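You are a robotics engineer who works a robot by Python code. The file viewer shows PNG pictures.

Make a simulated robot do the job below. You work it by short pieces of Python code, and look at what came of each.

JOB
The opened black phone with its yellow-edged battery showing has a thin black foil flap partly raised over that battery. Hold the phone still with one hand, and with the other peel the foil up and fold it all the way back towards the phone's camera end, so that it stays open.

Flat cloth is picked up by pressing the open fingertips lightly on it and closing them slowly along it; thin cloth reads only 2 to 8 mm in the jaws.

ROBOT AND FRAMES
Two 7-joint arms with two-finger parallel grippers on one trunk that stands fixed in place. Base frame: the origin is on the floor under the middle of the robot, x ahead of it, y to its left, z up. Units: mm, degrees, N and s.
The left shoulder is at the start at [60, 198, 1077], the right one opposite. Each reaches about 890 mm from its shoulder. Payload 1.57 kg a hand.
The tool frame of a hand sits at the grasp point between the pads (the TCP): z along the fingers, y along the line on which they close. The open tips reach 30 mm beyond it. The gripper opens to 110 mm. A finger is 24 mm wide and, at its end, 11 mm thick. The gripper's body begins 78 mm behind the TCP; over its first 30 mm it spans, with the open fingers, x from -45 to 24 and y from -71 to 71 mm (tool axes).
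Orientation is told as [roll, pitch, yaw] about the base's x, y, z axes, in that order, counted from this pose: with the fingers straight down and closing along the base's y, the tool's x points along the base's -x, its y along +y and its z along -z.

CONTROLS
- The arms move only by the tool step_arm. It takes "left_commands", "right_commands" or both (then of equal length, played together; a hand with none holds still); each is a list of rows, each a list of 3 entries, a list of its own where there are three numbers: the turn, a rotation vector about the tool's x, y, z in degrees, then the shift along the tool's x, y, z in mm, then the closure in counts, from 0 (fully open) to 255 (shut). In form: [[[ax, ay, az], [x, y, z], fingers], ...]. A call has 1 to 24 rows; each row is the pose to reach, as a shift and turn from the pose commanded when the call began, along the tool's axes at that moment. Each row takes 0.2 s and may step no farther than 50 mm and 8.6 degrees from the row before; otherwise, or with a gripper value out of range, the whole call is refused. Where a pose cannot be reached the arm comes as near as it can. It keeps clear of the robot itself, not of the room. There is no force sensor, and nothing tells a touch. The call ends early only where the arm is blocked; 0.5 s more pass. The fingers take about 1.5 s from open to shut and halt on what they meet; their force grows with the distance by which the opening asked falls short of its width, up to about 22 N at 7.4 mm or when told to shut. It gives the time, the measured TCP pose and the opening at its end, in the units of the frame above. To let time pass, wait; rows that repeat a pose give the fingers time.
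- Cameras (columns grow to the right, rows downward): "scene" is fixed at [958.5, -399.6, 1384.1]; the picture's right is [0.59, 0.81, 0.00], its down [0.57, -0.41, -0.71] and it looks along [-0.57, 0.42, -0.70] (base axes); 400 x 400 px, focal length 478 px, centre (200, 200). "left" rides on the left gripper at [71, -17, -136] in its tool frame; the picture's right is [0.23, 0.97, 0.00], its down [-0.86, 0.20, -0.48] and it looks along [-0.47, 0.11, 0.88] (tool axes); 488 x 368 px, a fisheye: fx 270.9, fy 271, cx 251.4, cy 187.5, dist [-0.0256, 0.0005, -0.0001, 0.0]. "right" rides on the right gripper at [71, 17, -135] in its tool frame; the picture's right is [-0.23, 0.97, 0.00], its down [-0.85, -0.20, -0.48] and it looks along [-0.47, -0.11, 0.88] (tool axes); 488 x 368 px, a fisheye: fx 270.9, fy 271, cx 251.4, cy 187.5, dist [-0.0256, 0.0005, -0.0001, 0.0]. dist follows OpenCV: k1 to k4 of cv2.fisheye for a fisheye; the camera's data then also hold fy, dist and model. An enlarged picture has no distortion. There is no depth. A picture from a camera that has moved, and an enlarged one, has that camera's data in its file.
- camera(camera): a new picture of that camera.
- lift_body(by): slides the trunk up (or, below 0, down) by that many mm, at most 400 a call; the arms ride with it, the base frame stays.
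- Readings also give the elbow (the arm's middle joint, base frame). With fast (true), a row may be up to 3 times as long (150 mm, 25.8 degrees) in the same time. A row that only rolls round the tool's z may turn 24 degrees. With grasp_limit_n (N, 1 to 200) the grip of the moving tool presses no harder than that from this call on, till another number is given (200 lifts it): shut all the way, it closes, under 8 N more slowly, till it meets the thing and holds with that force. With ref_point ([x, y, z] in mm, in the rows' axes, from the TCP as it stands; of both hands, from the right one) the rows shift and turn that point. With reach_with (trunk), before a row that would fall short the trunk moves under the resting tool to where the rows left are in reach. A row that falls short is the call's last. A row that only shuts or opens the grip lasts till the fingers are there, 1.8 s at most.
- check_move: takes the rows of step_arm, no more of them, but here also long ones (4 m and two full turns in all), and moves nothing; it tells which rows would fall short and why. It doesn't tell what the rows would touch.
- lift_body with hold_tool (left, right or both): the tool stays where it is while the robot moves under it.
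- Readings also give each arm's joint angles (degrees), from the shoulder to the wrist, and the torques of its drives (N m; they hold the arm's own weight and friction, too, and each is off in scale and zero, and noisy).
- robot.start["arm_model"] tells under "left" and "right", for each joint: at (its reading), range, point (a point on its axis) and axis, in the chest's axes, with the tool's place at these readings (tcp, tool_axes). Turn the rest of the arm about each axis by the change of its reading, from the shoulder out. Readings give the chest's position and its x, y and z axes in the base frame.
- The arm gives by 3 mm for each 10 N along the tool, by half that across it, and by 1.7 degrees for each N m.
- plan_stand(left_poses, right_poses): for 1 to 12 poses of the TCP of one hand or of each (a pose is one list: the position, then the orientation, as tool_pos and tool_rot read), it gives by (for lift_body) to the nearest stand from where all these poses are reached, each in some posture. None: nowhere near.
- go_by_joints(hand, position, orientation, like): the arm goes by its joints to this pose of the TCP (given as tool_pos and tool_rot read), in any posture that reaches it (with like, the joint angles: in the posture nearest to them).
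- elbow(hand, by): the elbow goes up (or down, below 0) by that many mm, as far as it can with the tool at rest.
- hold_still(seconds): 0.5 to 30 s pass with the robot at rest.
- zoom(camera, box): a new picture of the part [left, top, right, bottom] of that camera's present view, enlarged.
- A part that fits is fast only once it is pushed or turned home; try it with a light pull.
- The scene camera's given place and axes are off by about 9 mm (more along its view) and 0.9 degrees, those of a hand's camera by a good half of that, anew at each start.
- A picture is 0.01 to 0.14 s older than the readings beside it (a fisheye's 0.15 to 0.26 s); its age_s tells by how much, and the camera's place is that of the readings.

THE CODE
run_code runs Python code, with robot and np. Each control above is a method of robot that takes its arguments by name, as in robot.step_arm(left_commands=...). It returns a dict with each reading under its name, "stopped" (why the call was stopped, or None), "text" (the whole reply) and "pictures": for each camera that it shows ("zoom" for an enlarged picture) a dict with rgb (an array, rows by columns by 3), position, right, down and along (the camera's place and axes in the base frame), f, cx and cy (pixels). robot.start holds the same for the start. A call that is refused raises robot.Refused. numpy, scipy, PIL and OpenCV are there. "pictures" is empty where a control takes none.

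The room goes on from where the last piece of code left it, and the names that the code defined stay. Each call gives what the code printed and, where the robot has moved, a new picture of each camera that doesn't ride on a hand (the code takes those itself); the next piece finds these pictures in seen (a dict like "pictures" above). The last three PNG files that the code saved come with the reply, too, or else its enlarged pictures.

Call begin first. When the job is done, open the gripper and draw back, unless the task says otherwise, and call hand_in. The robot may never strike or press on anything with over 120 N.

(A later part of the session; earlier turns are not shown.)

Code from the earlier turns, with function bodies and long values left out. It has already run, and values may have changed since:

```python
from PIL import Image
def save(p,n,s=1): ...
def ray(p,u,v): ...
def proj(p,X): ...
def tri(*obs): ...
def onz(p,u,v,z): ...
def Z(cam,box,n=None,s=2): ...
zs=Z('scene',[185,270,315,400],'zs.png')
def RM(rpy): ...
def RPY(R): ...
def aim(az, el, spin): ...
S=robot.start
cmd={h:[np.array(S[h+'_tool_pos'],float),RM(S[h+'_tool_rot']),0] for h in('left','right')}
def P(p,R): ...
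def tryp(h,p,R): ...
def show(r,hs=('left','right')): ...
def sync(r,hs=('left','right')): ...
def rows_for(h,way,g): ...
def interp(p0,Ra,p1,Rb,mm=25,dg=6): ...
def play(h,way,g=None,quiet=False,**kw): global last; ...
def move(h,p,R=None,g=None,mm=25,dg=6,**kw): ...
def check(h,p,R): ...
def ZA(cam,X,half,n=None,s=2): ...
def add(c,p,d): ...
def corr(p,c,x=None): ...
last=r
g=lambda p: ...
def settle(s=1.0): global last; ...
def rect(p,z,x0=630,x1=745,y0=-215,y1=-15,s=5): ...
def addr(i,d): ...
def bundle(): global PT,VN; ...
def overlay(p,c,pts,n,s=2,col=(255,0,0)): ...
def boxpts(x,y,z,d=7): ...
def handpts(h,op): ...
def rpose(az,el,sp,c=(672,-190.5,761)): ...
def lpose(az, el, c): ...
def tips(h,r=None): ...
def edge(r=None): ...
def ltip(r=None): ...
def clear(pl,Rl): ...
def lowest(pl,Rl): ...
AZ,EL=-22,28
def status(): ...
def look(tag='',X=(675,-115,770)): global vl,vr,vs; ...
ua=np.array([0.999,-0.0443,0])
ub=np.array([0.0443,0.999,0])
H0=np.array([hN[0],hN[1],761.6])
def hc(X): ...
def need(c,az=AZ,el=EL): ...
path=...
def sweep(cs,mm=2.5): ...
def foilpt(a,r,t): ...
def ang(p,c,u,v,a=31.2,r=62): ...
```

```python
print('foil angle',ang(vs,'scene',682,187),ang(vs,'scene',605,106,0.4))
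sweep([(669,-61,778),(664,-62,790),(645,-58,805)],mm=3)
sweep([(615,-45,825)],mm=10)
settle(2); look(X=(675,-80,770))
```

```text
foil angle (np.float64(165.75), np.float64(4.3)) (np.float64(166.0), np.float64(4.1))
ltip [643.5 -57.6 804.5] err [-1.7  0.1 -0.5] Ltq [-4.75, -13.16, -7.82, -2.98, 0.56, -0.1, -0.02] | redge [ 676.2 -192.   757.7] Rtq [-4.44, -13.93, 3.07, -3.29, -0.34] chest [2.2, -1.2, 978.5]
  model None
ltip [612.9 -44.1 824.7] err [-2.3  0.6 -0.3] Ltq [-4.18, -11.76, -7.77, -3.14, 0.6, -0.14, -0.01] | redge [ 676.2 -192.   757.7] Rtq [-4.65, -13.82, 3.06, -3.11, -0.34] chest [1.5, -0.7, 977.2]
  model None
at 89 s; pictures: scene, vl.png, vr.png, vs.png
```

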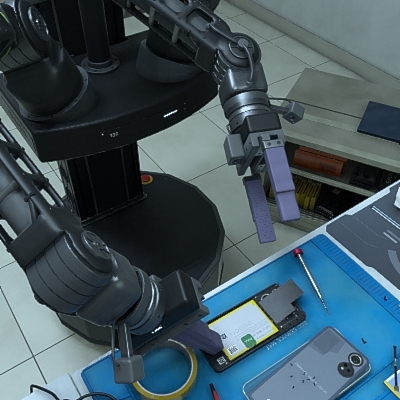

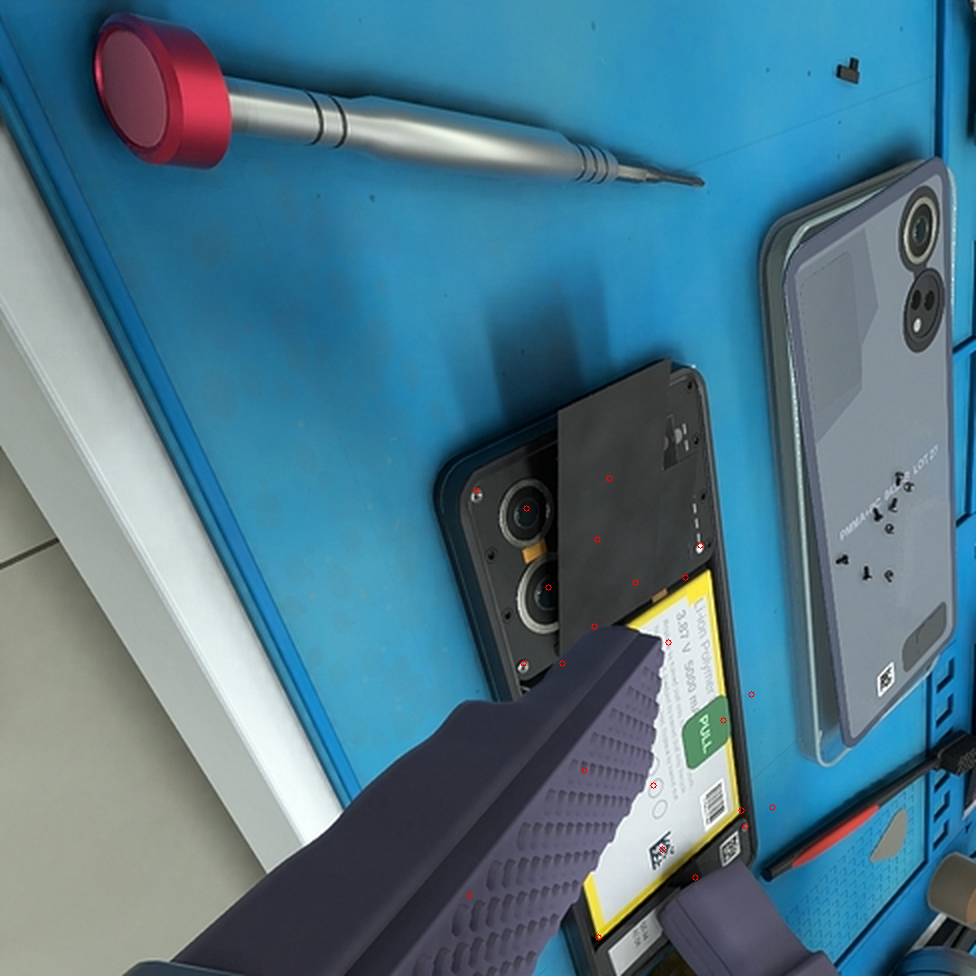

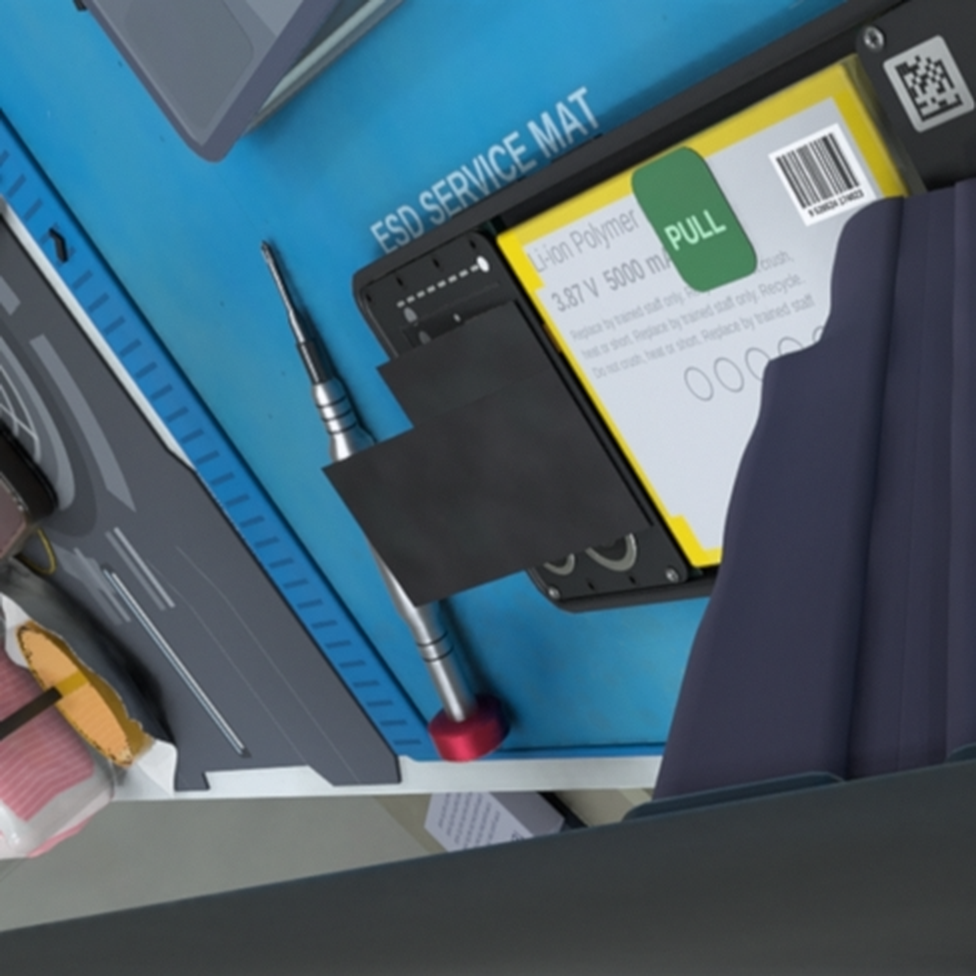

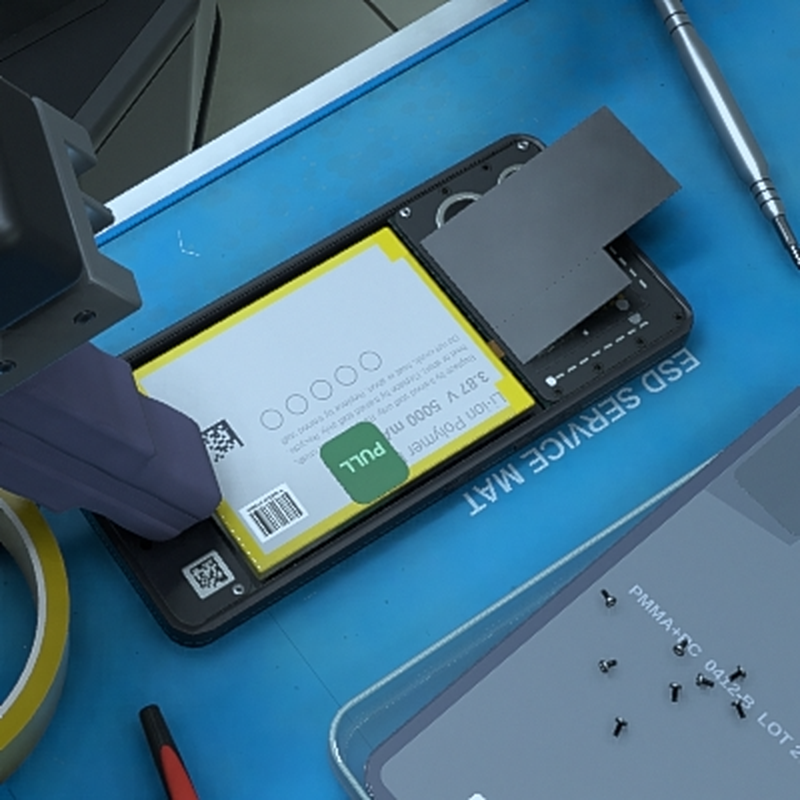

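```python
move('left',*lpose(AZ,EL,[560,30,880]),mm=25,quiet=True)
p=cmd['right'][0].copy()
move('right',p+[0,0,15],mm=3,quiet=True)
move('right',p+[-10,-15,110],mm=20,quiet=True)
print(check('right',p+[-90,-60,150],aim(50,55,-70)))
move('right',p+[-90,-60,150],aim(50,55,-70),mm=25,quiet=True)
move('right',cmd['right'][0],g=0,quiet=True)
settle(10); show(last)
ve=Z('scene',[185,260,325,400],'ve.png')
s=robot.camera(camera='scene')['pictures']['scene']
Image.fromarray(np.hstack([S['pictures']['scene']['rgb'],s['rgb']])).resize((1600,800),Image.LANCZOS).save('cmp.png')
ve2=Z('scene',[185,270,315,400])
Image.fromarray(np.hstack([zs['rgb'],ve2['rgb']])).resize((1600,800),Image.LANCZOS).save('cmp2.png')
```

```text
every row is in reach
left [563.0, 29.2, 950.8] [62.0, 0.3, -112.0] open 109.8 q [-93.0, 69.0, -92.7, 132.2, -52.0, -48.7, -8.3] tq [-3.59, -8.39, -6.28, -4.01, 0.68, -0.19, -0.04]
right [582.1, -259.3, 934.9] [-33.4, -11.2, 123.3] open 109.9 q [35.6, 16.6, 26.7, 95.1, 5.4, 50.0, -137.8] tq [-4.11, -13.06, 4.38, -6.38, 0.48, -0.41, -0.04]
t 107.3 stopped None chest [1.4, -0.7, 977.4]
at 107 s; pictures: scene, ve.png, cmp.png, cmp2.png
```

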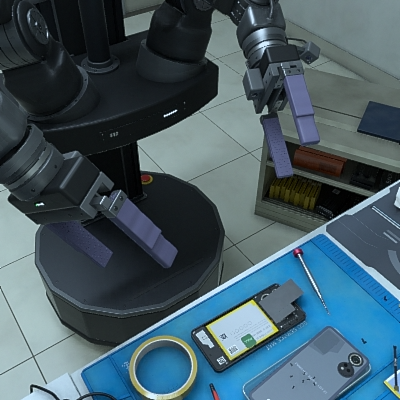

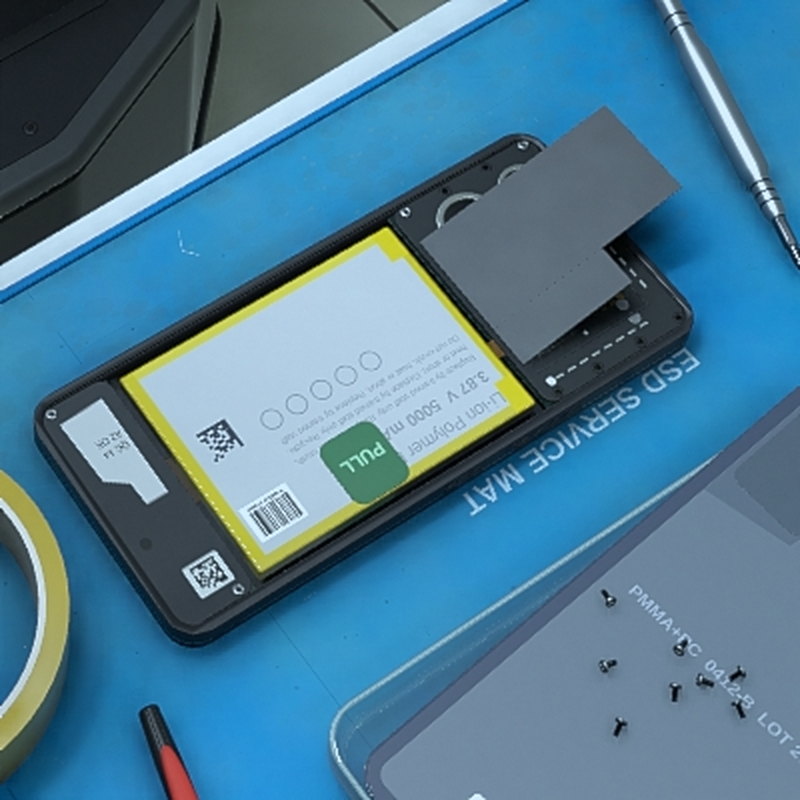

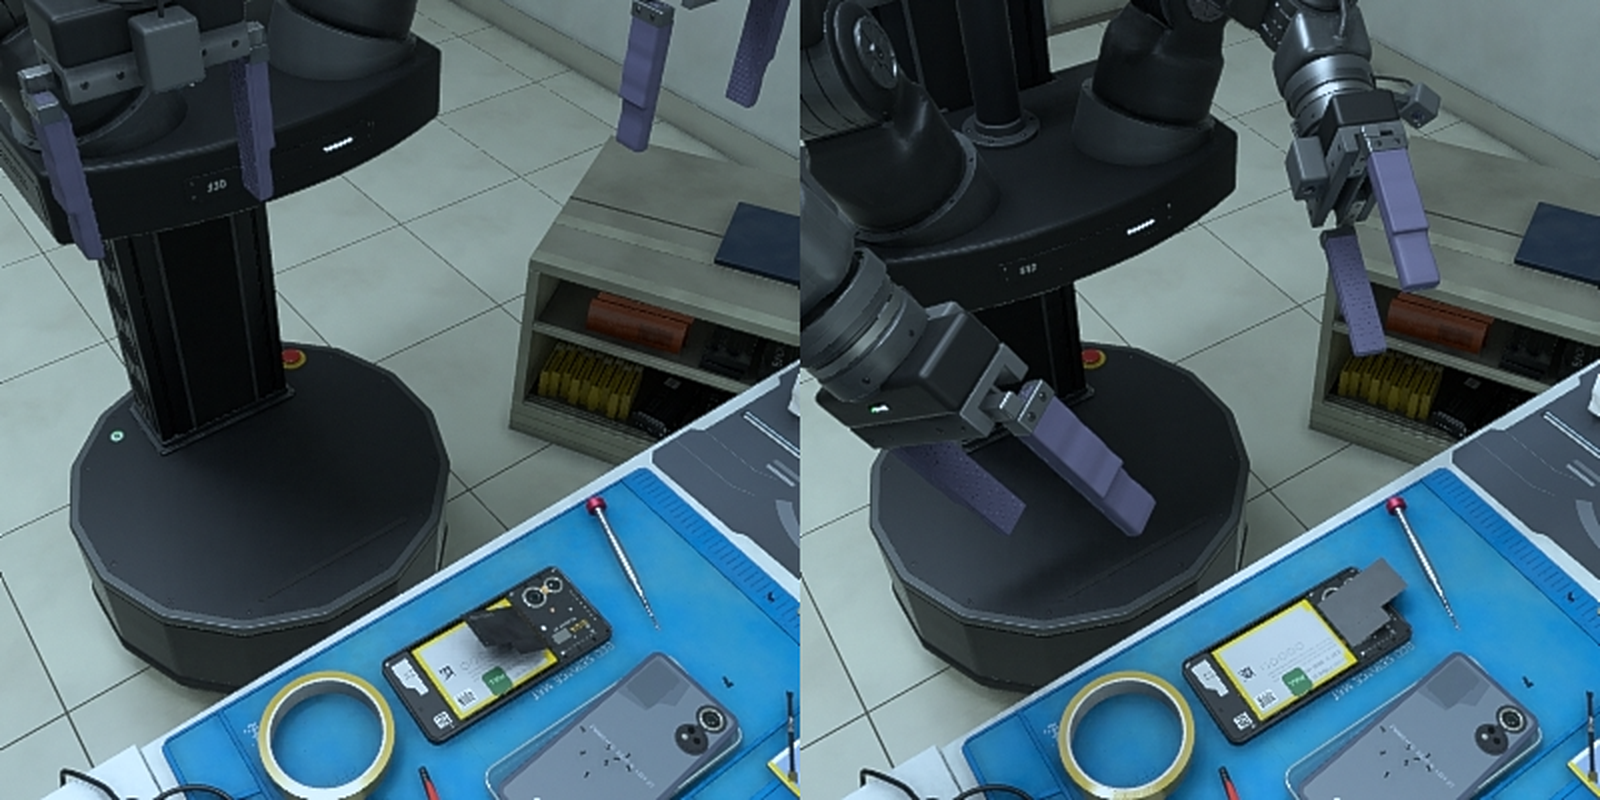

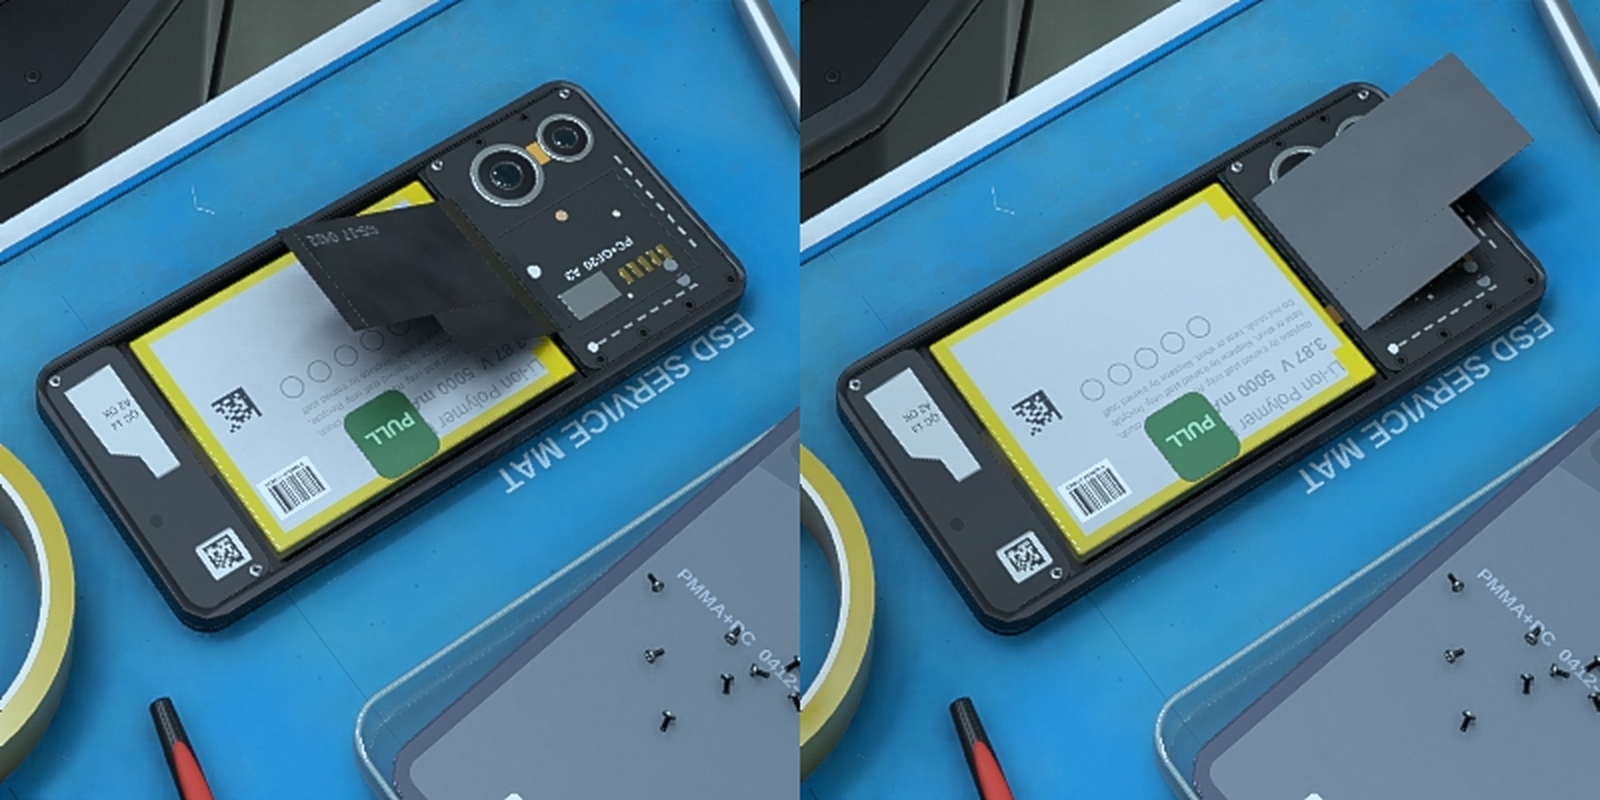

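Request:
hand_in()

```text
Handed in.
```

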